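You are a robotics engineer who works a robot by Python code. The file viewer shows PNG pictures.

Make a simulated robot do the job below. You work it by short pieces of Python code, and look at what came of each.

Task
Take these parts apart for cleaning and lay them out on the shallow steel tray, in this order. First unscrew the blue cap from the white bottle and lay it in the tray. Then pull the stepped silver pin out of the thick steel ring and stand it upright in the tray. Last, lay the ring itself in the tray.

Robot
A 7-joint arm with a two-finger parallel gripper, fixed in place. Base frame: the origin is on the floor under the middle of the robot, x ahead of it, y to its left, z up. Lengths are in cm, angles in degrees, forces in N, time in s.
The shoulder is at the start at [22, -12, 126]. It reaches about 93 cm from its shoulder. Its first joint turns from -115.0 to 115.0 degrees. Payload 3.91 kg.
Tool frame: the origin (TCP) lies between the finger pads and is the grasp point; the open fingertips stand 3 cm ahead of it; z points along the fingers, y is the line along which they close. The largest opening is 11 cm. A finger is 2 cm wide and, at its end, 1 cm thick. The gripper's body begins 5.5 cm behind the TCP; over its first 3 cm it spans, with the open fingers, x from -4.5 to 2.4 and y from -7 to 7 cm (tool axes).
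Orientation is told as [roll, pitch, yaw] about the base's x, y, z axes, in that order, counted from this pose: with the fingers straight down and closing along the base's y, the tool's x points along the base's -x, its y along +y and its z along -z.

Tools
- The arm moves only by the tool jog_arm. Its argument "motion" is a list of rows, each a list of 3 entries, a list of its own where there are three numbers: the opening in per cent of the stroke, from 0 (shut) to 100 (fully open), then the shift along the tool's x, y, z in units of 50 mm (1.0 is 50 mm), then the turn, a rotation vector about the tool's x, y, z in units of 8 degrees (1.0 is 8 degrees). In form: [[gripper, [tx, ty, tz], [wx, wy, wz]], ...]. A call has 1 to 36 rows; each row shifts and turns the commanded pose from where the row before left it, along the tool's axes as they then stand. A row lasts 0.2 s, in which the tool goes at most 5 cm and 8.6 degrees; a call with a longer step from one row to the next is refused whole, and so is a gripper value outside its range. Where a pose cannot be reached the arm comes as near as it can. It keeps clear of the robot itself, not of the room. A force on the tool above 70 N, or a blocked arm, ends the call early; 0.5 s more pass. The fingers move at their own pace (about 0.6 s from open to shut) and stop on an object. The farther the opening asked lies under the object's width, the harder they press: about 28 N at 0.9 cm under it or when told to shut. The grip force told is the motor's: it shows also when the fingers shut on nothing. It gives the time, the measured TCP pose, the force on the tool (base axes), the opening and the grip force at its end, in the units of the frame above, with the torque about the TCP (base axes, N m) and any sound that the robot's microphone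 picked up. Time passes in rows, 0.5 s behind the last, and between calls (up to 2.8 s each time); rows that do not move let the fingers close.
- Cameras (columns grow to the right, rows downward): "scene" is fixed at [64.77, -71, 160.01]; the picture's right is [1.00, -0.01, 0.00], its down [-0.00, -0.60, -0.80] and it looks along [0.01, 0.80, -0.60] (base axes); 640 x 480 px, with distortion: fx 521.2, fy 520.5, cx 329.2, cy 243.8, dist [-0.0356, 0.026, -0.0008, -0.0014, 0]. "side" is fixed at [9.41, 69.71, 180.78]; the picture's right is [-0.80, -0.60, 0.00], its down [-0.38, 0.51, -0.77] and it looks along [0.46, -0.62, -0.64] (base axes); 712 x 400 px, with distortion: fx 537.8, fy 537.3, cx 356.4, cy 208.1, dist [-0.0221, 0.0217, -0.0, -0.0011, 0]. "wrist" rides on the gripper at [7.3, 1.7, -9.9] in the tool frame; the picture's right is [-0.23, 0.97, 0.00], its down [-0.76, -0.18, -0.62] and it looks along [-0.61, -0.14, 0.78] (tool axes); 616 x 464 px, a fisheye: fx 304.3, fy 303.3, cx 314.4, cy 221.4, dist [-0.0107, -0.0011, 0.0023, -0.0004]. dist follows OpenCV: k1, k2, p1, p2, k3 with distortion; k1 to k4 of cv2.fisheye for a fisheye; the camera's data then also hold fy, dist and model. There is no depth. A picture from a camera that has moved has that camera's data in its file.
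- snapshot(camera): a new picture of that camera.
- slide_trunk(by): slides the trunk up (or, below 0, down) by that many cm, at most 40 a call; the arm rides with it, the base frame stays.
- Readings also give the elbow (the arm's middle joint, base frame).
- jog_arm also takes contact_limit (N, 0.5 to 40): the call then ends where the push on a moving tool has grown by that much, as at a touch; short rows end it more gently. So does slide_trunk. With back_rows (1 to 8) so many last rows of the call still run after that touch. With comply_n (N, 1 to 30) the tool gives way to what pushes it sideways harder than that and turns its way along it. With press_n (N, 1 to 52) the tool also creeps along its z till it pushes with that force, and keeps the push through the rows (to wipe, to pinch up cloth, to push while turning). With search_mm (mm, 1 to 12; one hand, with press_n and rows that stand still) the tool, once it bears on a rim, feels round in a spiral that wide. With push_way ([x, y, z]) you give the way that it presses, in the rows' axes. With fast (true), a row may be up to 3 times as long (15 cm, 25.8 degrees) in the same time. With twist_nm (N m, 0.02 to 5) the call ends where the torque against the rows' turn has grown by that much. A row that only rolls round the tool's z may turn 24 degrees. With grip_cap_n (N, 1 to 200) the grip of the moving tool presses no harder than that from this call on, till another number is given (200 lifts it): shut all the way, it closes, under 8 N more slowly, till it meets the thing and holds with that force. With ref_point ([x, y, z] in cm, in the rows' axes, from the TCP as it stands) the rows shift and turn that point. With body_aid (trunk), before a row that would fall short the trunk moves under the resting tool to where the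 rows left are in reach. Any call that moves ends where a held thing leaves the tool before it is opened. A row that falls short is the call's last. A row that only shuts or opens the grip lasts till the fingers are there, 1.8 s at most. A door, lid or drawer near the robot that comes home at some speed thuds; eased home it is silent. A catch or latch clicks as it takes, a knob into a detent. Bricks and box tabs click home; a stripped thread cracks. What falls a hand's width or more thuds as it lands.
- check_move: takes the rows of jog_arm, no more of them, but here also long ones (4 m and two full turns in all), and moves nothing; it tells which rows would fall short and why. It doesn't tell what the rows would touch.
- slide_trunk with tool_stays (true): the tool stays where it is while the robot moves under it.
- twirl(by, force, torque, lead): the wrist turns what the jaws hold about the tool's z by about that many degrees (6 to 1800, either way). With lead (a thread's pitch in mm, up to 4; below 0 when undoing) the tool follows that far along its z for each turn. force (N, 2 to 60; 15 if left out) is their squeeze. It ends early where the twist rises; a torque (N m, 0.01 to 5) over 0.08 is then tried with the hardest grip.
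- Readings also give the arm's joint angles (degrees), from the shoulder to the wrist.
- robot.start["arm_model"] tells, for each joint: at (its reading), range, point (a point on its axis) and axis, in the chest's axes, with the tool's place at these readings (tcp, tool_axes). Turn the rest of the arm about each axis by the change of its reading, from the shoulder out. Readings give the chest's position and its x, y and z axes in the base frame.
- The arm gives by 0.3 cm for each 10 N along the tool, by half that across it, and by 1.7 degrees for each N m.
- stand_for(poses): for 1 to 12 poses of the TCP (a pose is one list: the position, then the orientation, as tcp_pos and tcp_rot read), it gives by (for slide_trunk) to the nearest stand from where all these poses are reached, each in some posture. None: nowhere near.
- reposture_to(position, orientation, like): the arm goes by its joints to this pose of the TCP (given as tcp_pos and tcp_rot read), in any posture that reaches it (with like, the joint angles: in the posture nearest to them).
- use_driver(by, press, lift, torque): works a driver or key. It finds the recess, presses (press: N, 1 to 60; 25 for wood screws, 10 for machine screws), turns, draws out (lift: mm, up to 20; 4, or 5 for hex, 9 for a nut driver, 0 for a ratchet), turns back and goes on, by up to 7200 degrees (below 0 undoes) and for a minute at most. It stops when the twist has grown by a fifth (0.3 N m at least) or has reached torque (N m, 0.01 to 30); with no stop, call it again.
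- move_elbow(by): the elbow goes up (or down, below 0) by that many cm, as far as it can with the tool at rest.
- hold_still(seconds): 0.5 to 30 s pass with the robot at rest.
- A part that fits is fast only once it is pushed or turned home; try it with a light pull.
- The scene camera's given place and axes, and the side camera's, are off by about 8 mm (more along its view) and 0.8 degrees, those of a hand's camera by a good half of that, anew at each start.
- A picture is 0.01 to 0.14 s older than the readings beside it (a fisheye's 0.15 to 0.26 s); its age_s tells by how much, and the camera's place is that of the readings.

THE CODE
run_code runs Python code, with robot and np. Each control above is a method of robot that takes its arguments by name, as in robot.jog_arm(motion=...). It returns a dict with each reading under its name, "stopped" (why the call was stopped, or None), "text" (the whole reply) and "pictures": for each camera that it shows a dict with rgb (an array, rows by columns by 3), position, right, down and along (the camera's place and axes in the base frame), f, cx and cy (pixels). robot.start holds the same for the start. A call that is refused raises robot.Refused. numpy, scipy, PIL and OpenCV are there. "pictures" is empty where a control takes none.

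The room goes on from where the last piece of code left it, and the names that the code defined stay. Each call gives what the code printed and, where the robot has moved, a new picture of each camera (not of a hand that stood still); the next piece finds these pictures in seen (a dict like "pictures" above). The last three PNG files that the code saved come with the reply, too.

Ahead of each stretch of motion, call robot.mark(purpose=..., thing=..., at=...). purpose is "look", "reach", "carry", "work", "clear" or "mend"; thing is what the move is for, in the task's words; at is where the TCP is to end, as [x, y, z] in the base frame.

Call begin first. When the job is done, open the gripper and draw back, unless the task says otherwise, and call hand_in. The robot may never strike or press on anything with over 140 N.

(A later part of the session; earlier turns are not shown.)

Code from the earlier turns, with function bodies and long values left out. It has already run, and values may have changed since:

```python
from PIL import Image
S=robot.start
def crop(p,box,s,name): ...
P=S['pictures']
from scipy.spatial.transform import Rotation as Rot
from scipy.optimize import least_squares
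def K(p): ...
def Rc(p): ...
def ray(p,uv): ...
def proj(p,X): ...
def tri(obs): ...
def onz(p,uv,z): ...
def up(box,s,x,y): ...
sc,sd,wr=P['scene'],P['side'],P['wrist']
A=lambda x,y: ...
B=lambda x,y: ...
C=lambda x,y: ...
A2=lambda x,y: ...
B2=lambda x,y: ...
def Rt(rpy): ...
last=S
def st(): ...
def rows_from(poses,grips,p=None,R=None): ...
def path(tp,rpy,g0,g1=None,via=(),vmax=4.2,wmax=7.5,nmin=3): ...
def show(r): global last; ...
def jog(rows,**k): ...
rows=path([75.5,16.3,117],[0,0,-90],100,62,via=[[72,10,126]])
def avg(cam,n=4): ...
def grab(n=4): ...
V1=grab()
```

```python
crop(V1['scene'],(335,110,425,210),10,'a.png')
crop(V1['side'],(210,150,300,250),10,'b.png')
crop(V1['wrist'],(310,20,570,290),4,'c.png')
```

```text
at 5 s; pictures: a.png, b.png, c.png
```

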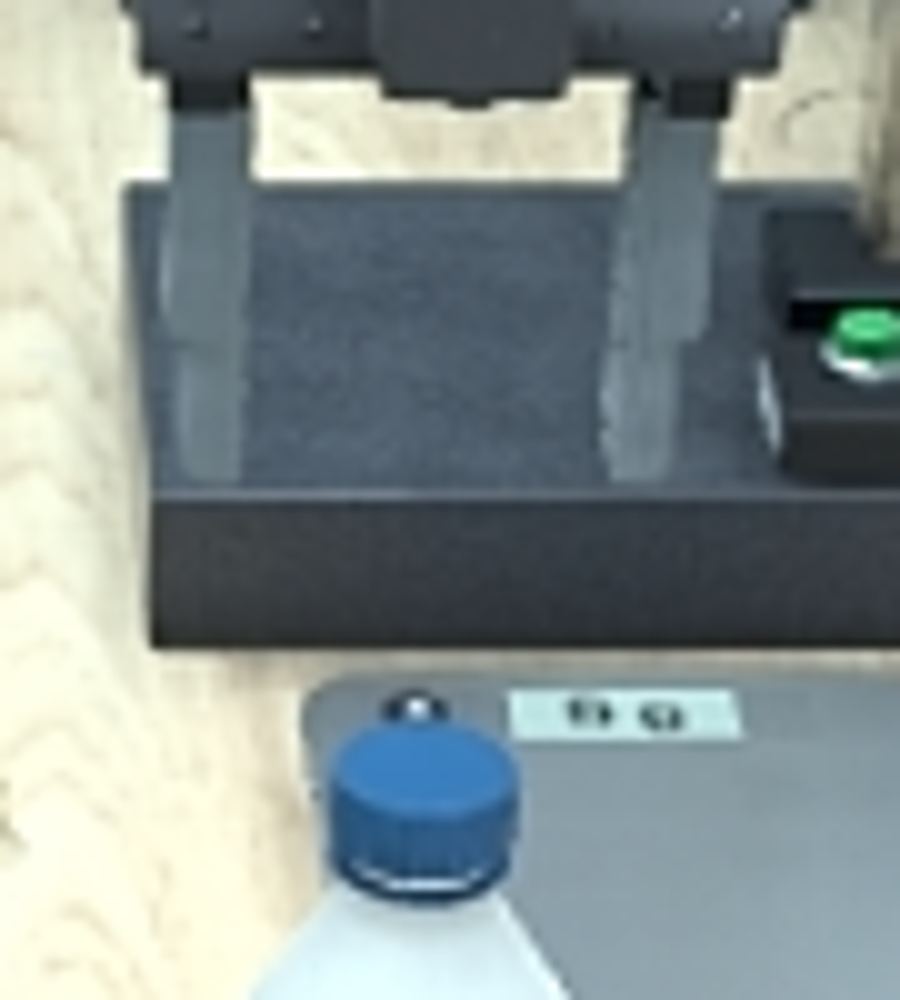

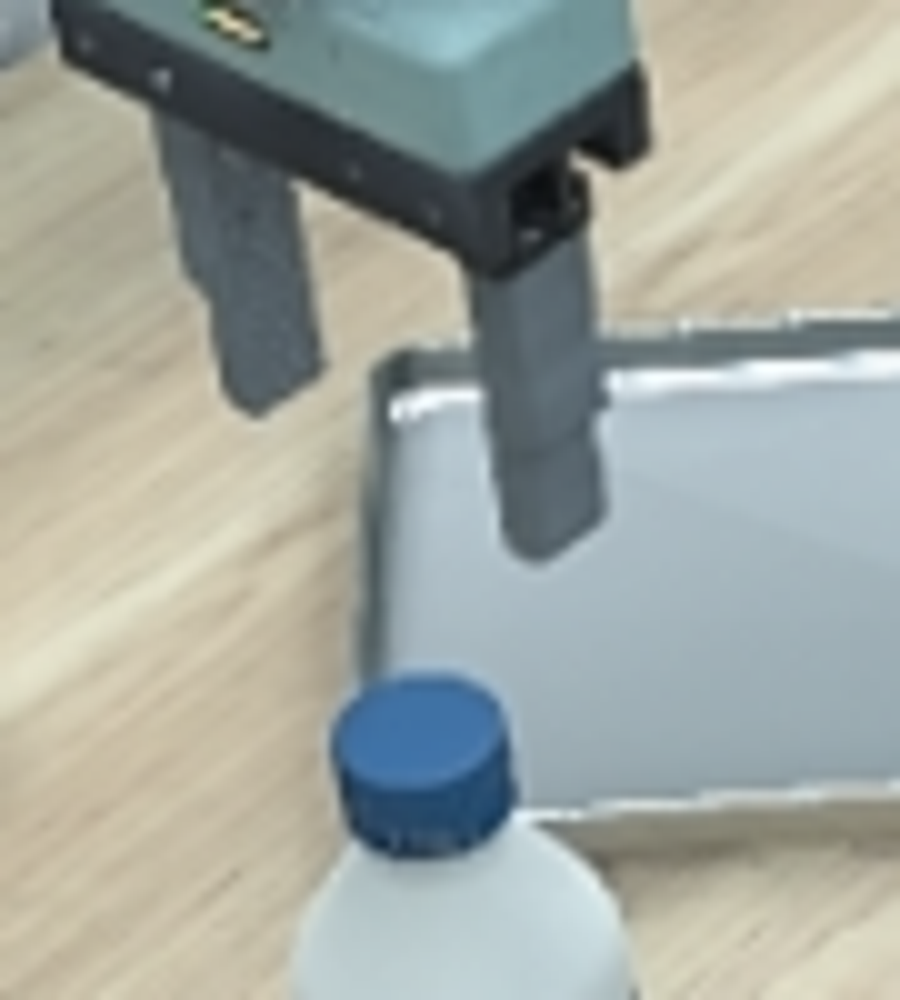

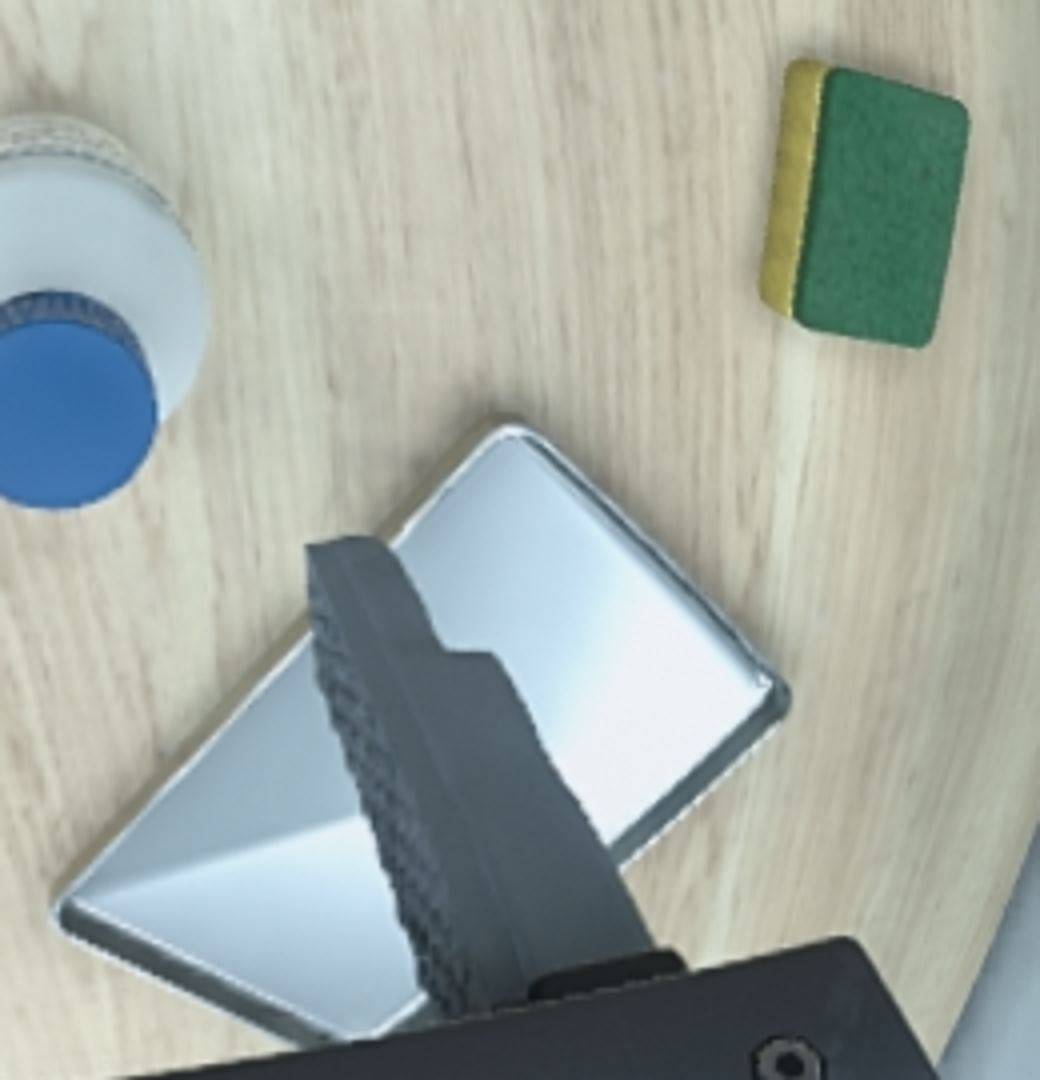

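```python
V0=dict(P); V0['pose']=(np.array(S['tcp_pos']),Rt(S['tcp_rot'])); V0['w']=S['grip_width']
U=lambda b,s:(lambda x,y:up(b,s,x,y))
Wa,Wb,Wc,W0=U((170,35),6),U((200,130),5),U((310,20),4),U((170,130),4)
Sa,Sb=U((335,110),10),U((210,150),10)
fing=[(V1,'wrist',1,-1,Wb(243,265),.6),(V1,'wrist',-1,-1,Wb(302,412),.8),(V1,'wrist',1,1,Wb(932,131),.6),
(V0,'wrist',1,-1,W0(165,245),.8),(V0,'wrist',-1,-1,W0(219,357),1.2),(V0,'wrist',1,1,W0(1034,78),.6),(V0,'wrist',-1,1,W0(1040,218),.8),
(V1,'scene',-1,-1,Sa(240,480),.5),(V1,'scene',-1,1,Sa(612,480),.5),(V1,'side',1,1,Sb(257,419),.5),(V1,'side',-1,1,Sb(326,371),.5)]
obs={'cap':[(V1,'scene',Sa(424,767),.4),(V1,'side',Sb(420,732),.4),(V0,'wrist',C(684,992),.6),(V1,'wrist',Wa(921,532),.5)],
'pin':[(V0,'scene',A(256,527),.5),(V0,'side',B(537,645),.7),(V0,'wrist',C(558,384),.7),(V1,'wrist',Wa(257,416),.7)],
'ring':[(V0,'scene',A(258,650),.6),(V0,'side',B(551,745),.6),(V0,'wrist',C(468,319),.8),(V1,'wrist',Wa(329,349),.8)],
't_left':[(V0,'scene',A2(72,432),.8),(V0,'side',B2(995,465),.8),(V0,'wrist',W0(845,443),.8),(V1,'wrist',Wb(614,595),.8)],
't_near':[(V0,'scene',A2(525,778),.8),(V0,'side',B2(932,105),.8)],
't_right':[(V0,'scene',A2(972,320),.8),(V0,'side',B2(145,163),.8),(V1,'wrist',Wc(792,698),.8)],
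't_far':[(V0,'scene',A2(535,67),.8),(V1,'wrist',Wc(512,424),.8)]}
ci={'scene':0,'side':1,'wrist':2}
def corr(V,c,x):
    p=dict(V[c]); d=x[6*ci[c]:6*ci[c]+6]; M=Rc(p)
    p['position']=np.array(p['position'])+M.T@d[:3]; M2=Rot.from_rotvec(d[3:],degrees=True).as_matrix()@M
    p['right'],p['down'],p['along']=M2; return p
def BA():
    names=list(obs)
    x0=np.r_[np.zeros(18),1,3,0,np.concatenate([tri([(V[c],uv) for V,c,uv,s in obs[k]])[0] for k in names])]
    def res(x):
        r=[x[:18]/np.array([.6,.6,1,.6,.6,.6]*2+[.35,.35,.5,.4,.4,.4]),[(x[18]-1)/.06,(x[19]-3)/.1,x[20]/.05]]
        for V,c,sx,sy,uv,s in fing:
            p,R=V['pose']; X=p+R@np.array([sx*x[18],sy*(V['w']/2+x[20]),x[19]]); r.append((proj(corr(V,c,x),X)[0]-uv)/s)
        for i,k in enumerate(names):
            for V,c,uv,s in obs[k]: r.append((proj(corr(V,c,x),x[21+3*i:24+3*i])[0]-uv)/s)
        return np.concatenate(r)
    o=least_squares(res,x0,loss='soft_l1'); sg=np.sqrt(np.diag(np.linalg.inv(o.jac.T@o.jac)))
    print('cost',o.cost,len(o.fun)); print(o.x[:18].reshape(3,6).round(2),o.x[18:21].round(2)); print(o.fun[21:].round(1))
    for i,k in enumerate(names): print(k,o.x[21+3*i:24+3*i].round(2),sg[21+3*i:24+3*i].round(2))
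    return o.x,{k:o.x[21+3*i:24+3*i] for i,k in enumerate(names)}
X,PT=BA()
```

```text
cost 164.399344660592 89
[[ 0.55  0.38  0.52  0.   -0.42 -0.28]
 [-0.19 -0.05 -0.42  0.6  -0.   -0.14]
 [-0.2  -0.2  -0.28 -0.27 -0.14  0.56]] [0.97 2.99 0.07]
[  0.3  -1.7   0.5  -0.2  -0.6  -0.7  -0.8   1.6  -0.3   1.5   0.7   2.1
  -0.5  -0.3   0.5   0.3  -0.1   0.1  -0.2   0.   -0.   -0.   -0.3  -0.1
  -0.   -0.3  -1.    0.3  -0.1  -0.2  -0.3  -0.3   0.6   0.1  -0.1   0.1
   0.4  -0.2   0.3  -0.4  -0.4   0.1  -0.8  -0.5  -0.2   0.3   0.2   0.5
   0.    0.1  76.8 -77.5   1.    1.    0.1  -0.    0.1   0.1  -0.1   0.
   0.2   0.3   0.3   0.1  -0.1   0.    0.1  -0. ]
cap [ 76.    16.84 106.96] [0.04 0.06 0.14]
pin [63.94 17.85 94.62] [0.11 0.13 0.19]
ring [64.   17.87 89.92] [0.12 0.16 0.22]
t_left [ 70.6  -11.06  89.61] [0.16 0.24 0.3 ]
t_near [ 83.69 -24.9   89.62] [0.21 0.31 0.38]
t_right [103.66  -6.21  89.45] [0.21 0.19 0.32]
t_far [90.28  7.73 89.62] [0.14 0.14 0.3 ]
at 5 s; pictures: none, as the robot has not moved
```

```python
o=obs['t_left'].pop(2); obs['t_near'].append(o)
X,PT=BA()
from PIL import ImageDraw
def circ(c,r,z,n=60):
    a=np.linspace(0,2*np.pi,n); return np.c_[c[0]+r*np.cos(a),c[1]+r*np.sin(a),z+0*a]
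def over(V,c,box,s,curves,name):
    p=corr(V,c,X); crop(p,box,s,name); im=Image.open(name); d=ImageDraw.Draw(im)
    for cu in curves:
        uv=(proj(p,cu)+.5-np.array(box[:2]))*s-.5
        for q in uv: d.ellipse([q[0]-1,q[1]-1,q[0]+1,q[1]+1],fill=(255,0,0))
    im.save(name)
cp=PT['cap']; rg=PT['ring']; pn=PT['pin']
cur=[circ(cp,1.85,cp[2]),circ(cp,1.85,cp[2]-1.8),circ(cp,3.5,87.5),circ(rg,5,rg[2]),circ(rg,5,87.5),circ(rg,3,rg[2]),circ(pn,1.9,pn[2])]
over(V1,'scene',(280,160,440,290),7,cur,'a.png')
over(V1,'side',(220,200,340,340),7,cur,'b.png')
over(V1,'wrist',(170,35,380,165),6,cur,'c.png')
```

```text
cost 10.885113389788103 89
[[ 0.46  0.1   1.2   0.1  -0.5  -0.35]
 [-0.23 -0.09 -0.02  0.63  0.02 -0.23]
 [-0.19 -0.21 -0.24 -0.25 -0.1   0.48]] [0.96 2.99 0.06]
[ 0.4 -1.5  0.6 -0.  -0.8 -0.8 -0.8  1.8 -0.3  1.6  0.7  1.9 -0.4 -0.5
  0.4  0.4  0.1  0.1 -0.3  0.1 -0.   0.  -0.1 -0.  -0.  -0.4 -0.4 -0.1
 -0.  -0.1 -0.4 -0.   0.7 -0.   0.5  0.1  0.5 -0.2  0.2 -0.2 -0.3  0.
 -0.3 -0.4 -0.1  0.2 -0.2 -0.  -0.1  0.4  0.3  0.2  0.  -0.1 -0.   0.2
 -0.2  0.   0.1 -0.1  0.4  0.2  0.2 -0.1  0.  -0.  -0.   0. ]
cap [ 76.01  16.84 106.99] [0.04 0.06 0.14]
pin [64.   17.86 94.69] [0.1  0.13 0.18]
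ring [64.06 17.89 90.01] [0.11 0.15 0.21]
t_left [ 70.53 -10.75  89.76] [0.13 0.17 0.27]
t_near [ 83.58 -24.58  89.76] [0.19 0.17 0.35]
t_right [103.46  -6.1   89.62] [0.18 0.16 0.28]
t_far [90.2   7.76 89.77] [0.13 0.13 0.28]
at 5 s; pictures: a.png, b.png, c.png
```

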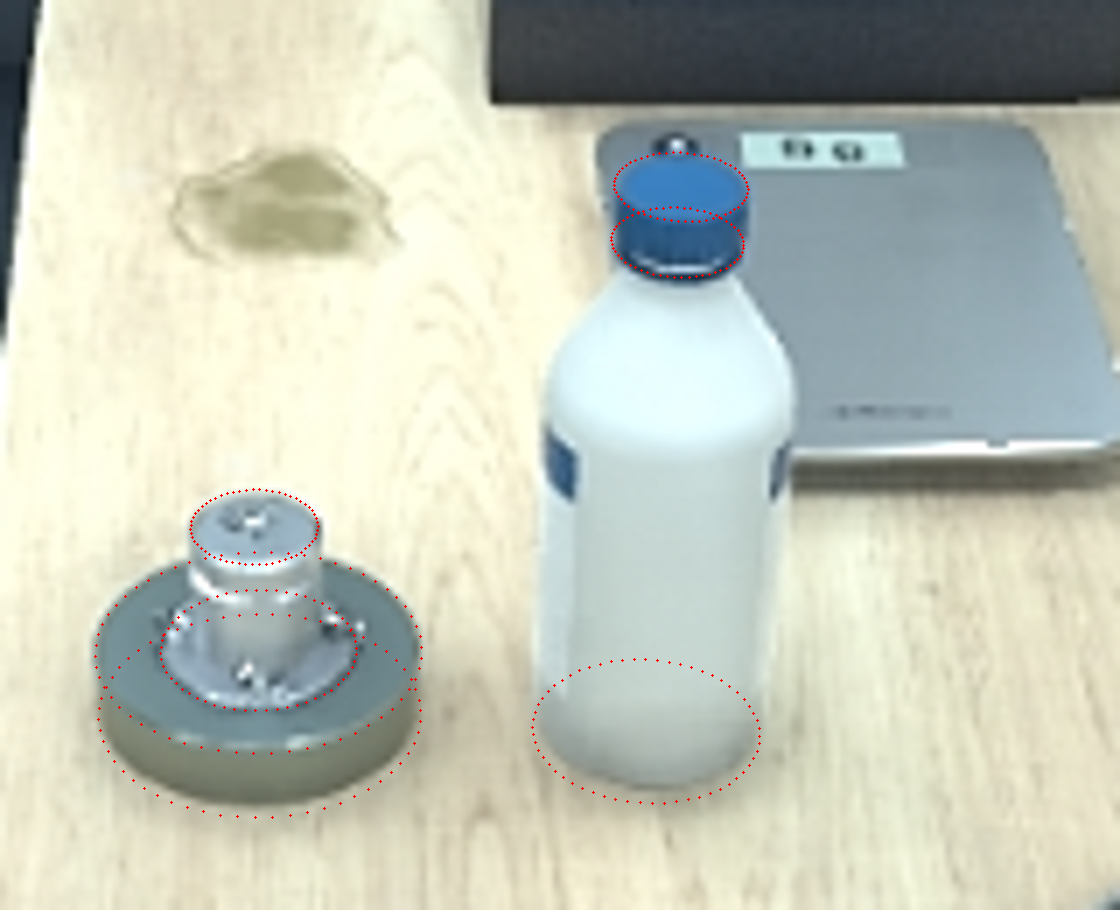

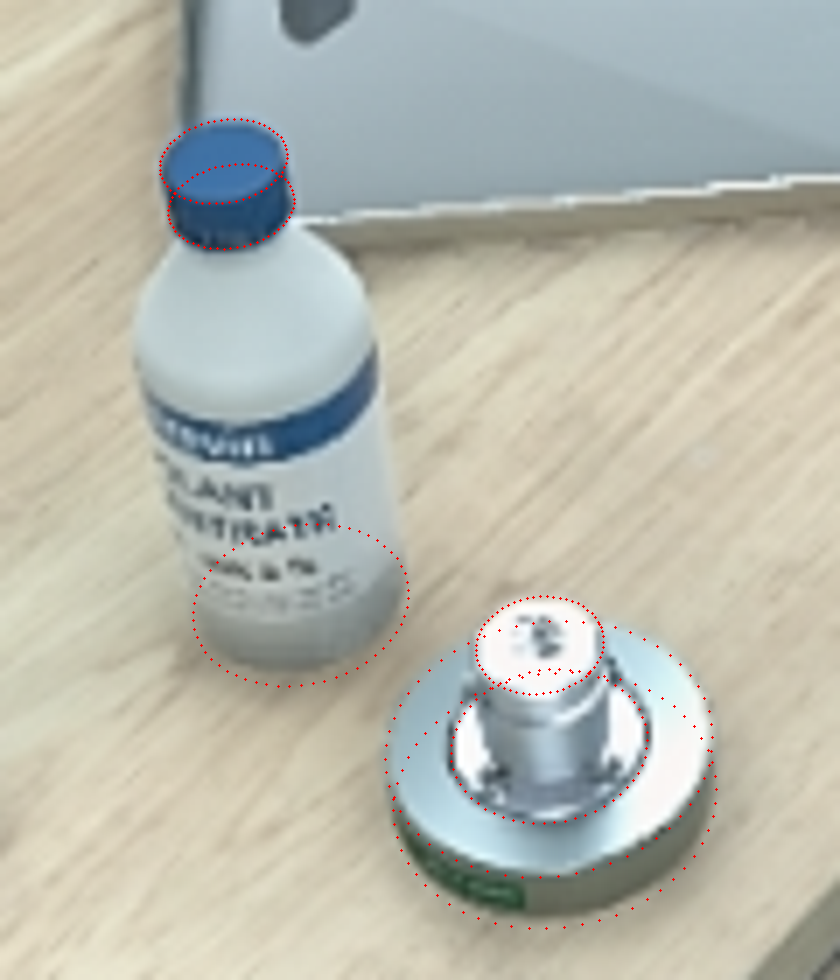

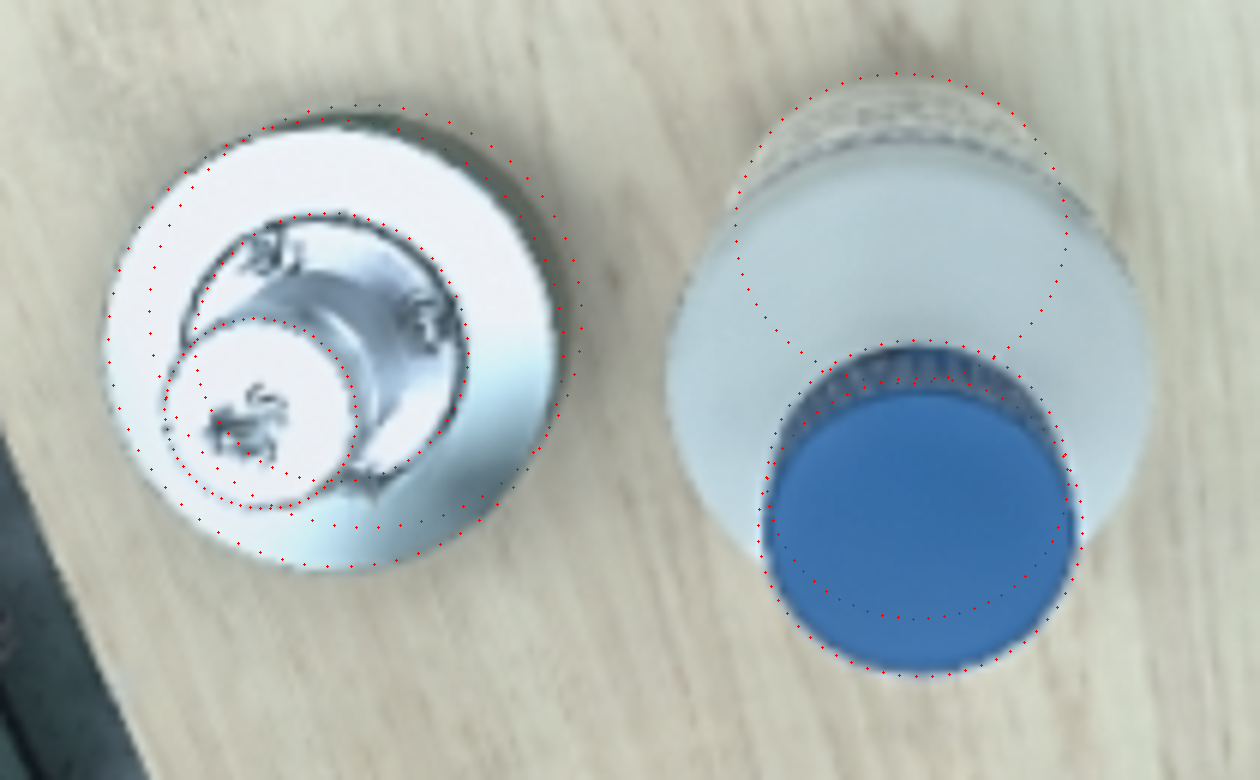

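```python
robot.mark(purpose='reach',thing='blue cap',at=[76.0,16.8,108.55])
r=jog(path([76.0,16.8,108.55],[0,0,-90],61,46,vmax=1.8))
V2=grab()
cur=[circ(cp,1.8,cp[2]),circ(cp,1.8,cp[2]-1.5)]
p,R=st()
over(V2,'scene',(335,150,425,280),8,cur,'a.png')
over(V2,'side',(220,190,300,300),9,cur,'b.png')
over(V2,'wrist',(230,90,420,260),5,cur+[circ(p,.05,cp[2],6)],'c.png')
```

```text
time: 6.6
tcp_pos: [75.71, 16.87, 108.61]
tcp_rot: [0.1, 0.1, -89.9]
wrist_force: [0.5, 0.0, -0.3]
moment: [-0.03, -0.03, 0.01]
grip_width: 5.13
grip_force: 0.0
joint angles: [-22.8, 51.0, 9.3, 77.8, -9.1, 51.6, 124.3]
elbow: [51.26, 1.1, 146.98]
joints allow a turn about the tool's z of: [90.0, -330.0]
trunk travel left (down, up): [-83.5, 15.5]
chest position: [22.04, -0.06, 126.09]
chest axes: [[1.0, 0.0, -0.0011], [0.0, 1.0, 0.0001], [0.0011, -0.0001, 1.0]]
stopped: None
at 7 s; pictures: scene, wrist, side, a.png, b.png, c.png
```

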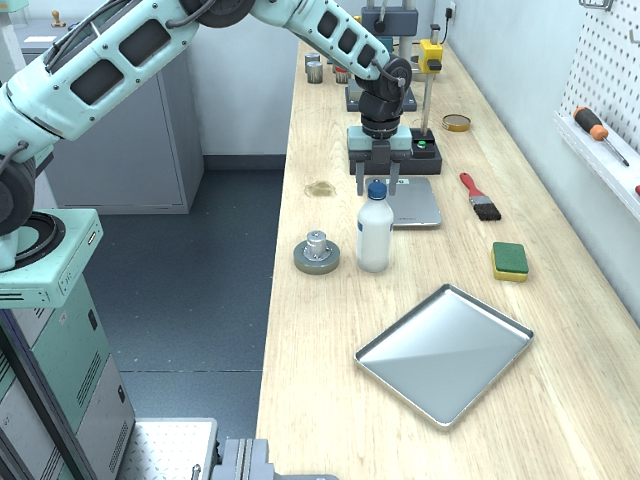

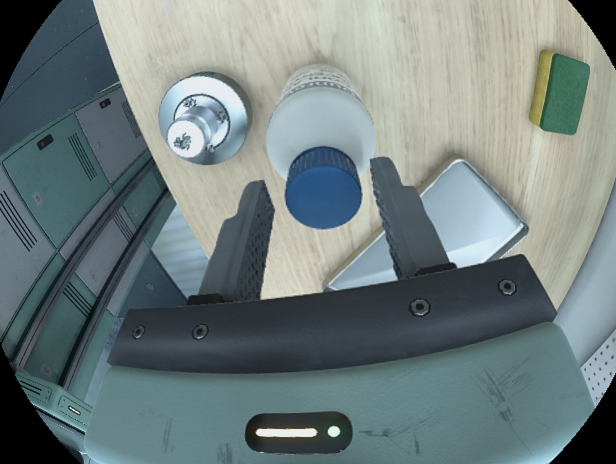

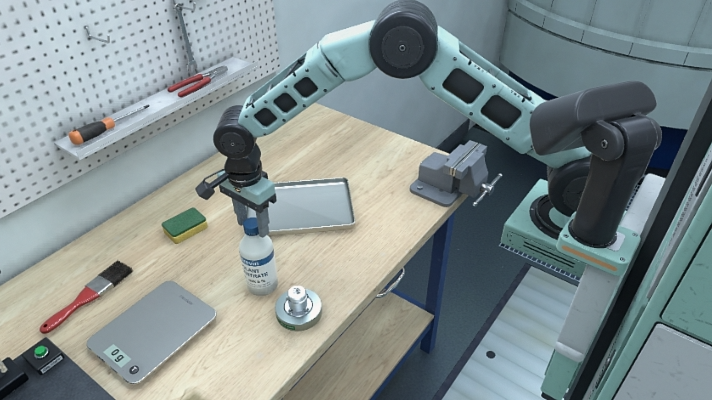

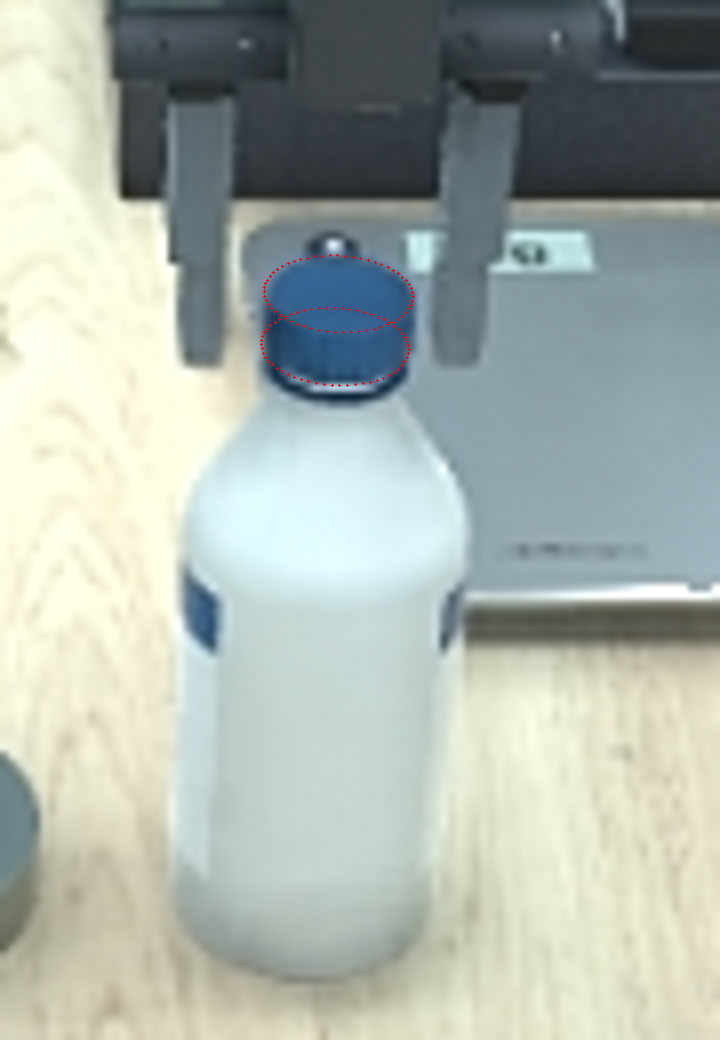

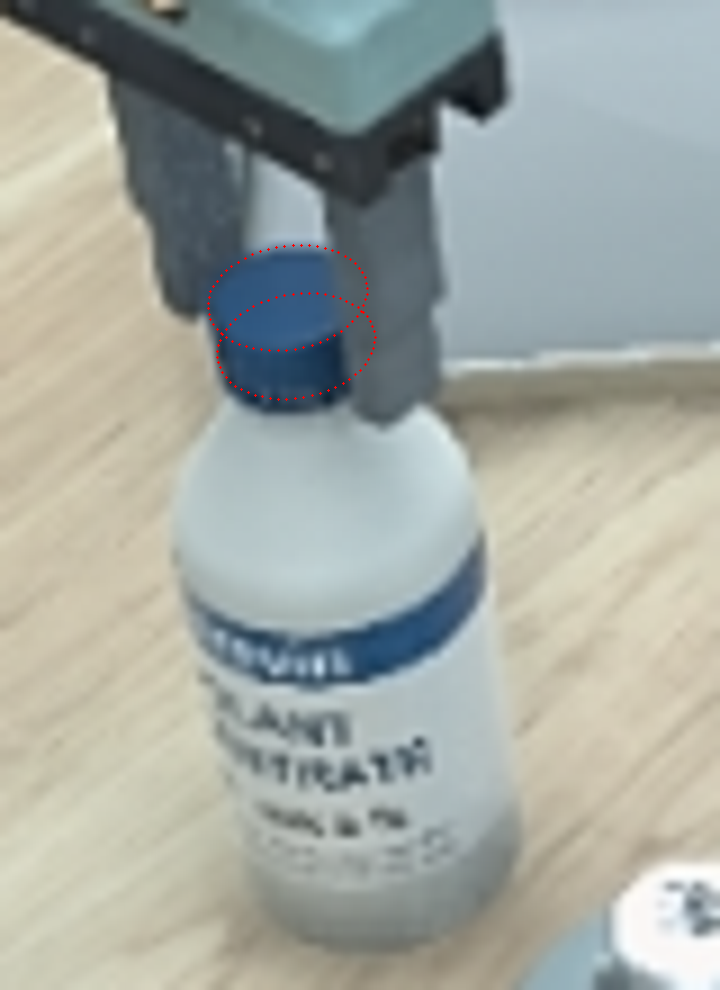

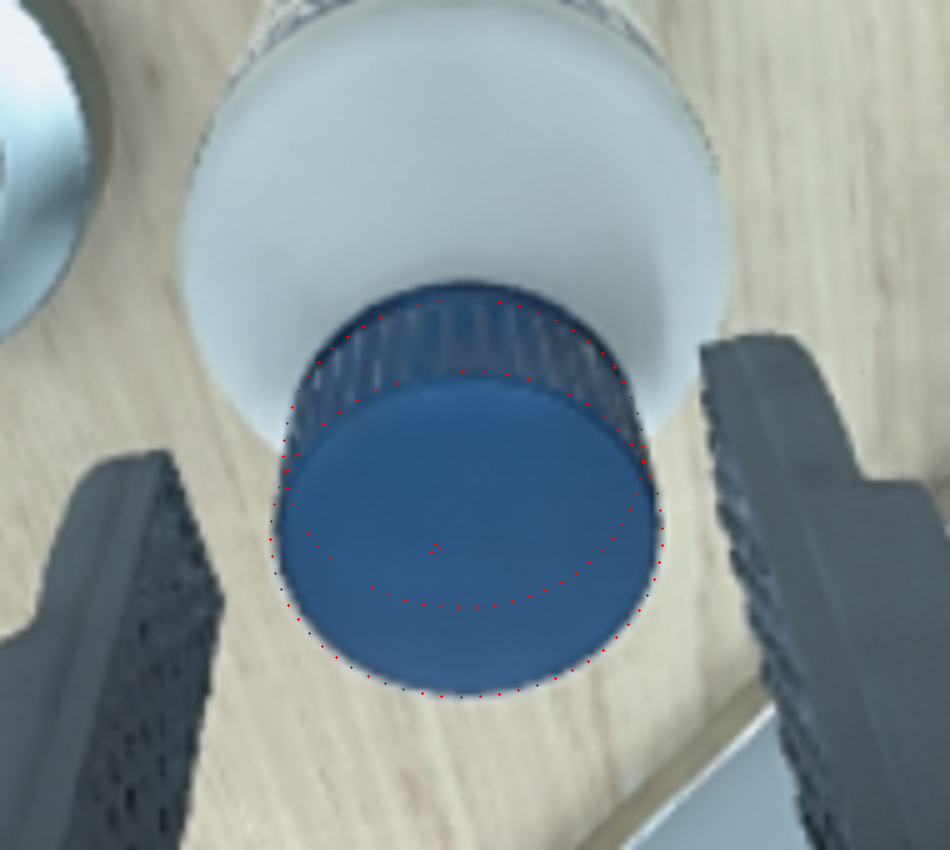

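```python
p,R=st()
d=R.T@(np.array([75.98,16.83,108.55])-p)/5
Z=[0,0,0]
r=jog([[42,d.tolist(),Z],[0,Z,Z],[0,Z,Z],[0,Z,Z]])
```

```text
time: 7.7
tcp_pos: [76.12, 16.82, 108.35]
tcp_rot: [0.0, 0.2, -89.9]
wrist_force: [-1.2, -0.1, 0.3]
mean force: [-0.69, -0.11, 0.45]
moment: [0.02, -0.02, 0.0]
grip_width: 3.48
grip_force: 28.2
joint angles: [-22.6, 51.6, 9.3, 76.9, -9.0, 52.1, 123.9]
elbow: [51.67, 0.81, 146.74]
joints allow a turn about the tool's z of: [90.0, -330.0]
trunk travel left (down, up): [-83.5, 15.5]
chest position: [22.04, -0.06, 126.09]
chest axes: [[1.0, 0.0, -0.0011], [0.0, 1.0, 0.0001], [0.0011, -0.0001, 1.0]]
stopped: None
at 8 s; pictures: scene, wrist, side
```

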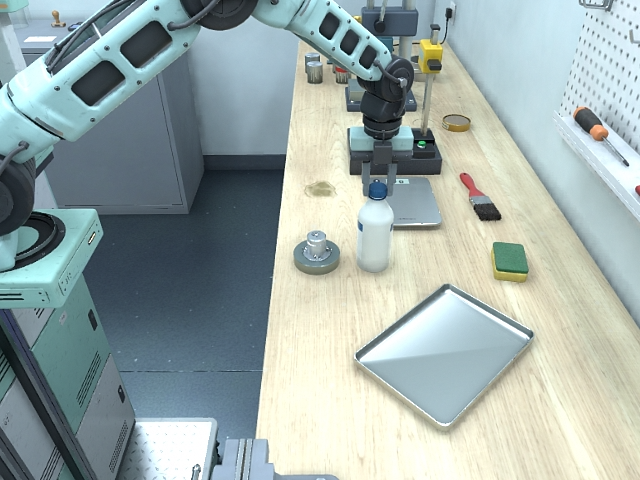

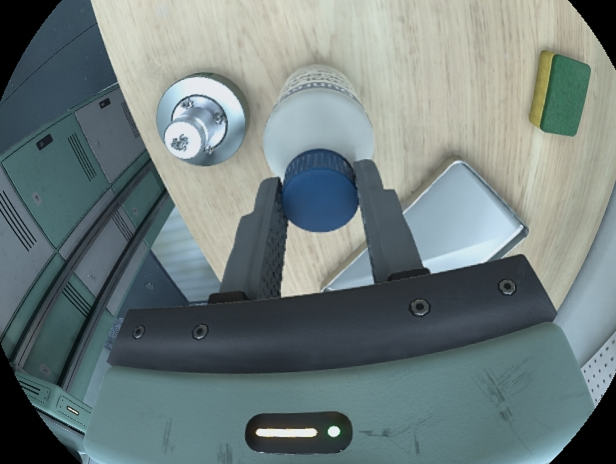

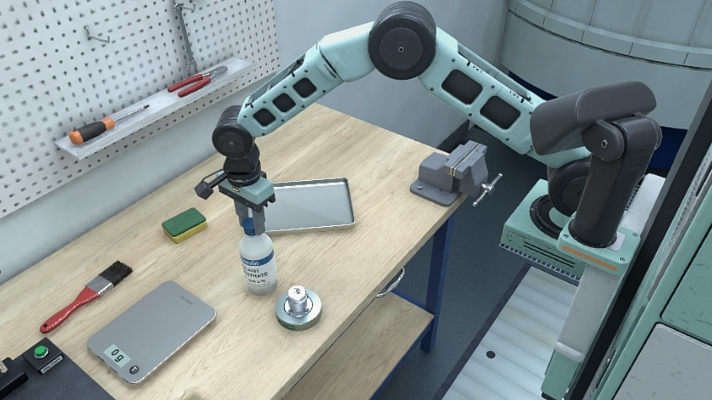

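```python
V3=grab(2)
robot.mark(purpose='work',thing='blue cap',at=[76.1,16.8,108.4])
r=jog([[0,Z,Z]]*4+[[0,Z,[0,0,-0.5]]]*5,press_n=20)
V4=grab(2)
def pair(Vs,c,box,s,name):
    ims=[Image.fromarray(V[c]['rgb']).crop(box).resize(((box[2]-box[0])*s,(box[3]-box[1])*s),Image.BICUBIC) for V in Vs]
    o=Image.new('RGB',(sum(i.width for i in ims),ims[0].height))
    for k,i in enumerate(ims): o.paste(i,(k*i.width,0))
    o.save(name)
pair([V3,V4],'scene',(345,170,405,280),8,'a.png')
pair([V3,V4],'side',(228,200,290,300),8,'b.png')
pair([V3,V4],'wrist',(245,50,395,250),4,'c.png')
```

```text
time: 9.9
tcp_pos: [76.07, 16.84, 108.49]
tcp_rot: [0.3, 0.3, -70.3]
wrist_force: [-1.8, -0.3, 20.9]
moment: [-0.11, 0.22, -0.2]
grip_width: 3.48
grip_force: 27.7
joint angles: [-20.3, 52.1, 13.4, 76.6, -13.0, 52.4, 106.8]
elbow: [52.1, 0.15, 146.58]
joints allow a turn about the tool's z of: [110.0, -310.0]
trunk travel left (down, up): [-83.5, 15.5]
chest position: [22.02, -0.13, 126.01]
chest axes: [[1.0, 0.0, -0.0004], [0.0, 1.0, 0.0003], [0.0004, -0.0003, 1.0]]
stopped: None
at 10 s; pictures: scene, wrist, side, a.png, b.png, c.png
```

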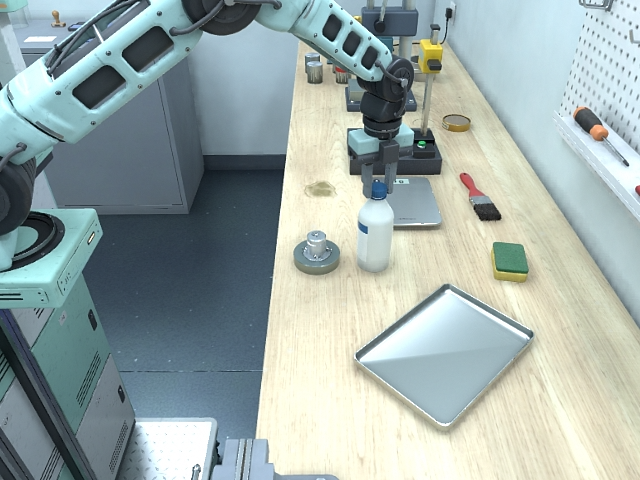

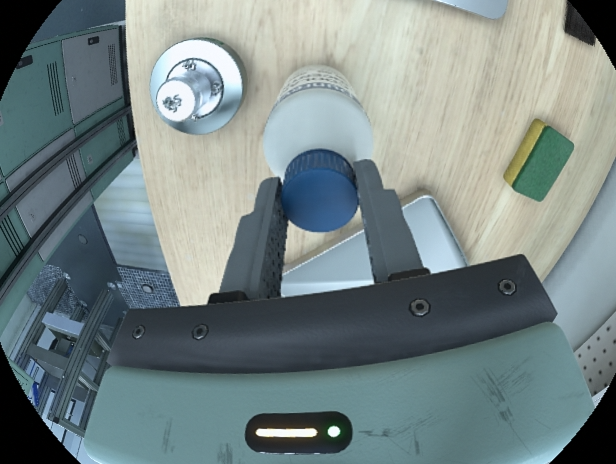

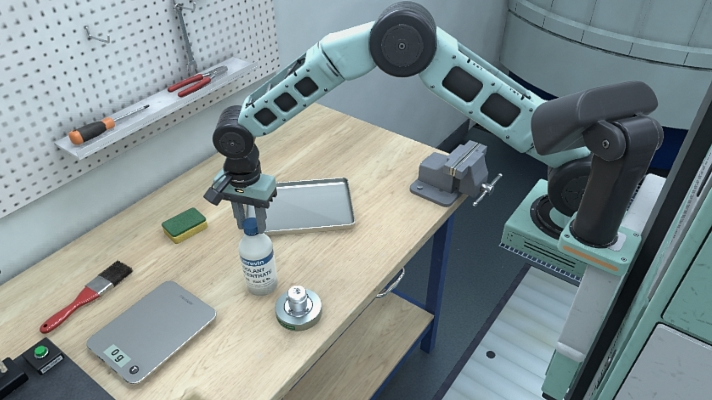

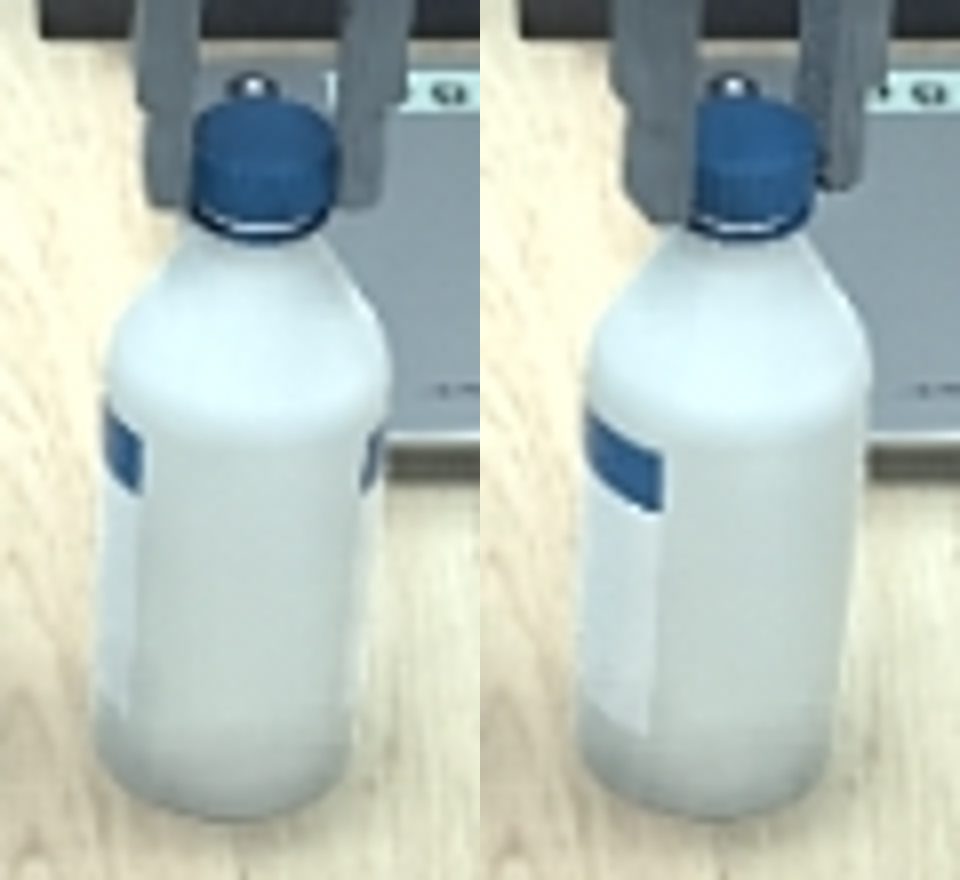

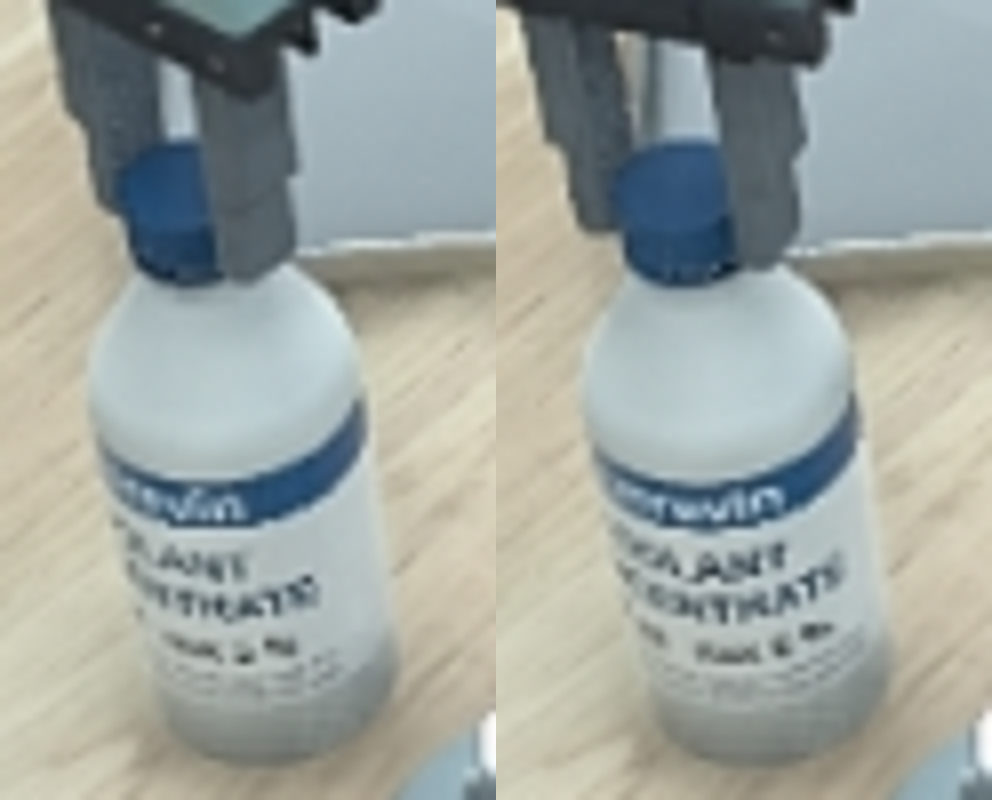

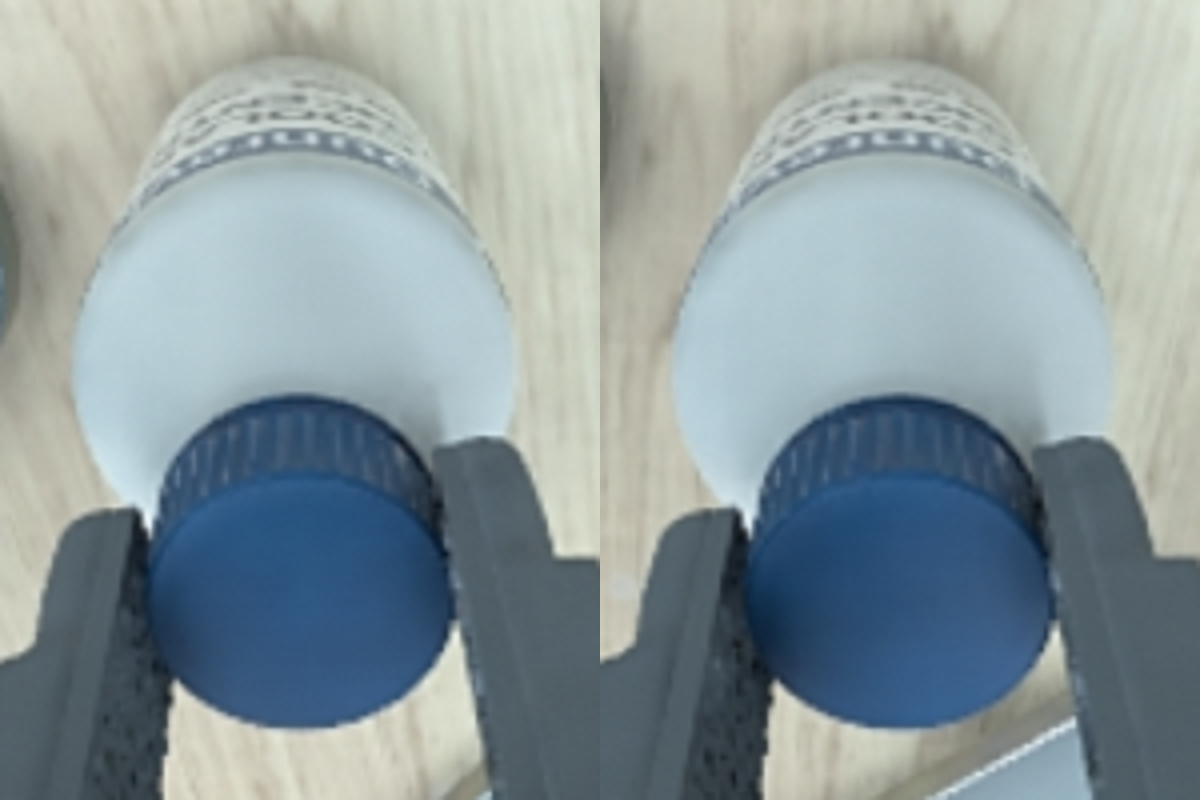

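```python
r=jog([[0,Z,Z]]*5+[[0,Z,[0,0,-0.25]]]*3,press_n=38)
V5=grab(2)
pair([V4,V5],'scene',(345,170,405,280),8,'a.png')
pair([V4,V5],'side',(228,200,290,300),8,'b.png')
pair([V4,V5],'wrist',(245,50,395,250),4,'c.png')
```

```text
time: 11.9
tcp_pos: [76.22, 16.88, 108.53]
tcp_rot: [0.7, 0.3, -64.5]
wrist_force: [0.0, -1.0, 37.8]
moment: [0.04, 0.18, -0.35]
grip_width: 3.48
grip_force: 27.7
joint angles: [-19.6, 52.4, 14.5, 76.5, -14.2, 52.2, 101.8]
elbow: [52.27, -0.42, 146.56]
joints allow a turn about the tool's z of: [110.0, -300.0]
trunk travel left (down, up): [-83.5, 15.5]
chest position: [22.09, -0.14, 126.09]
chest axes: [[1.0, 0.0, 0.0001], [0.0, 1.0, 0.0005], [-0.0001, -0.0005, 1.0]]
stopped: None
at 12 s; pictures: scene, wrist, side, a.png, b.png, c.png
```

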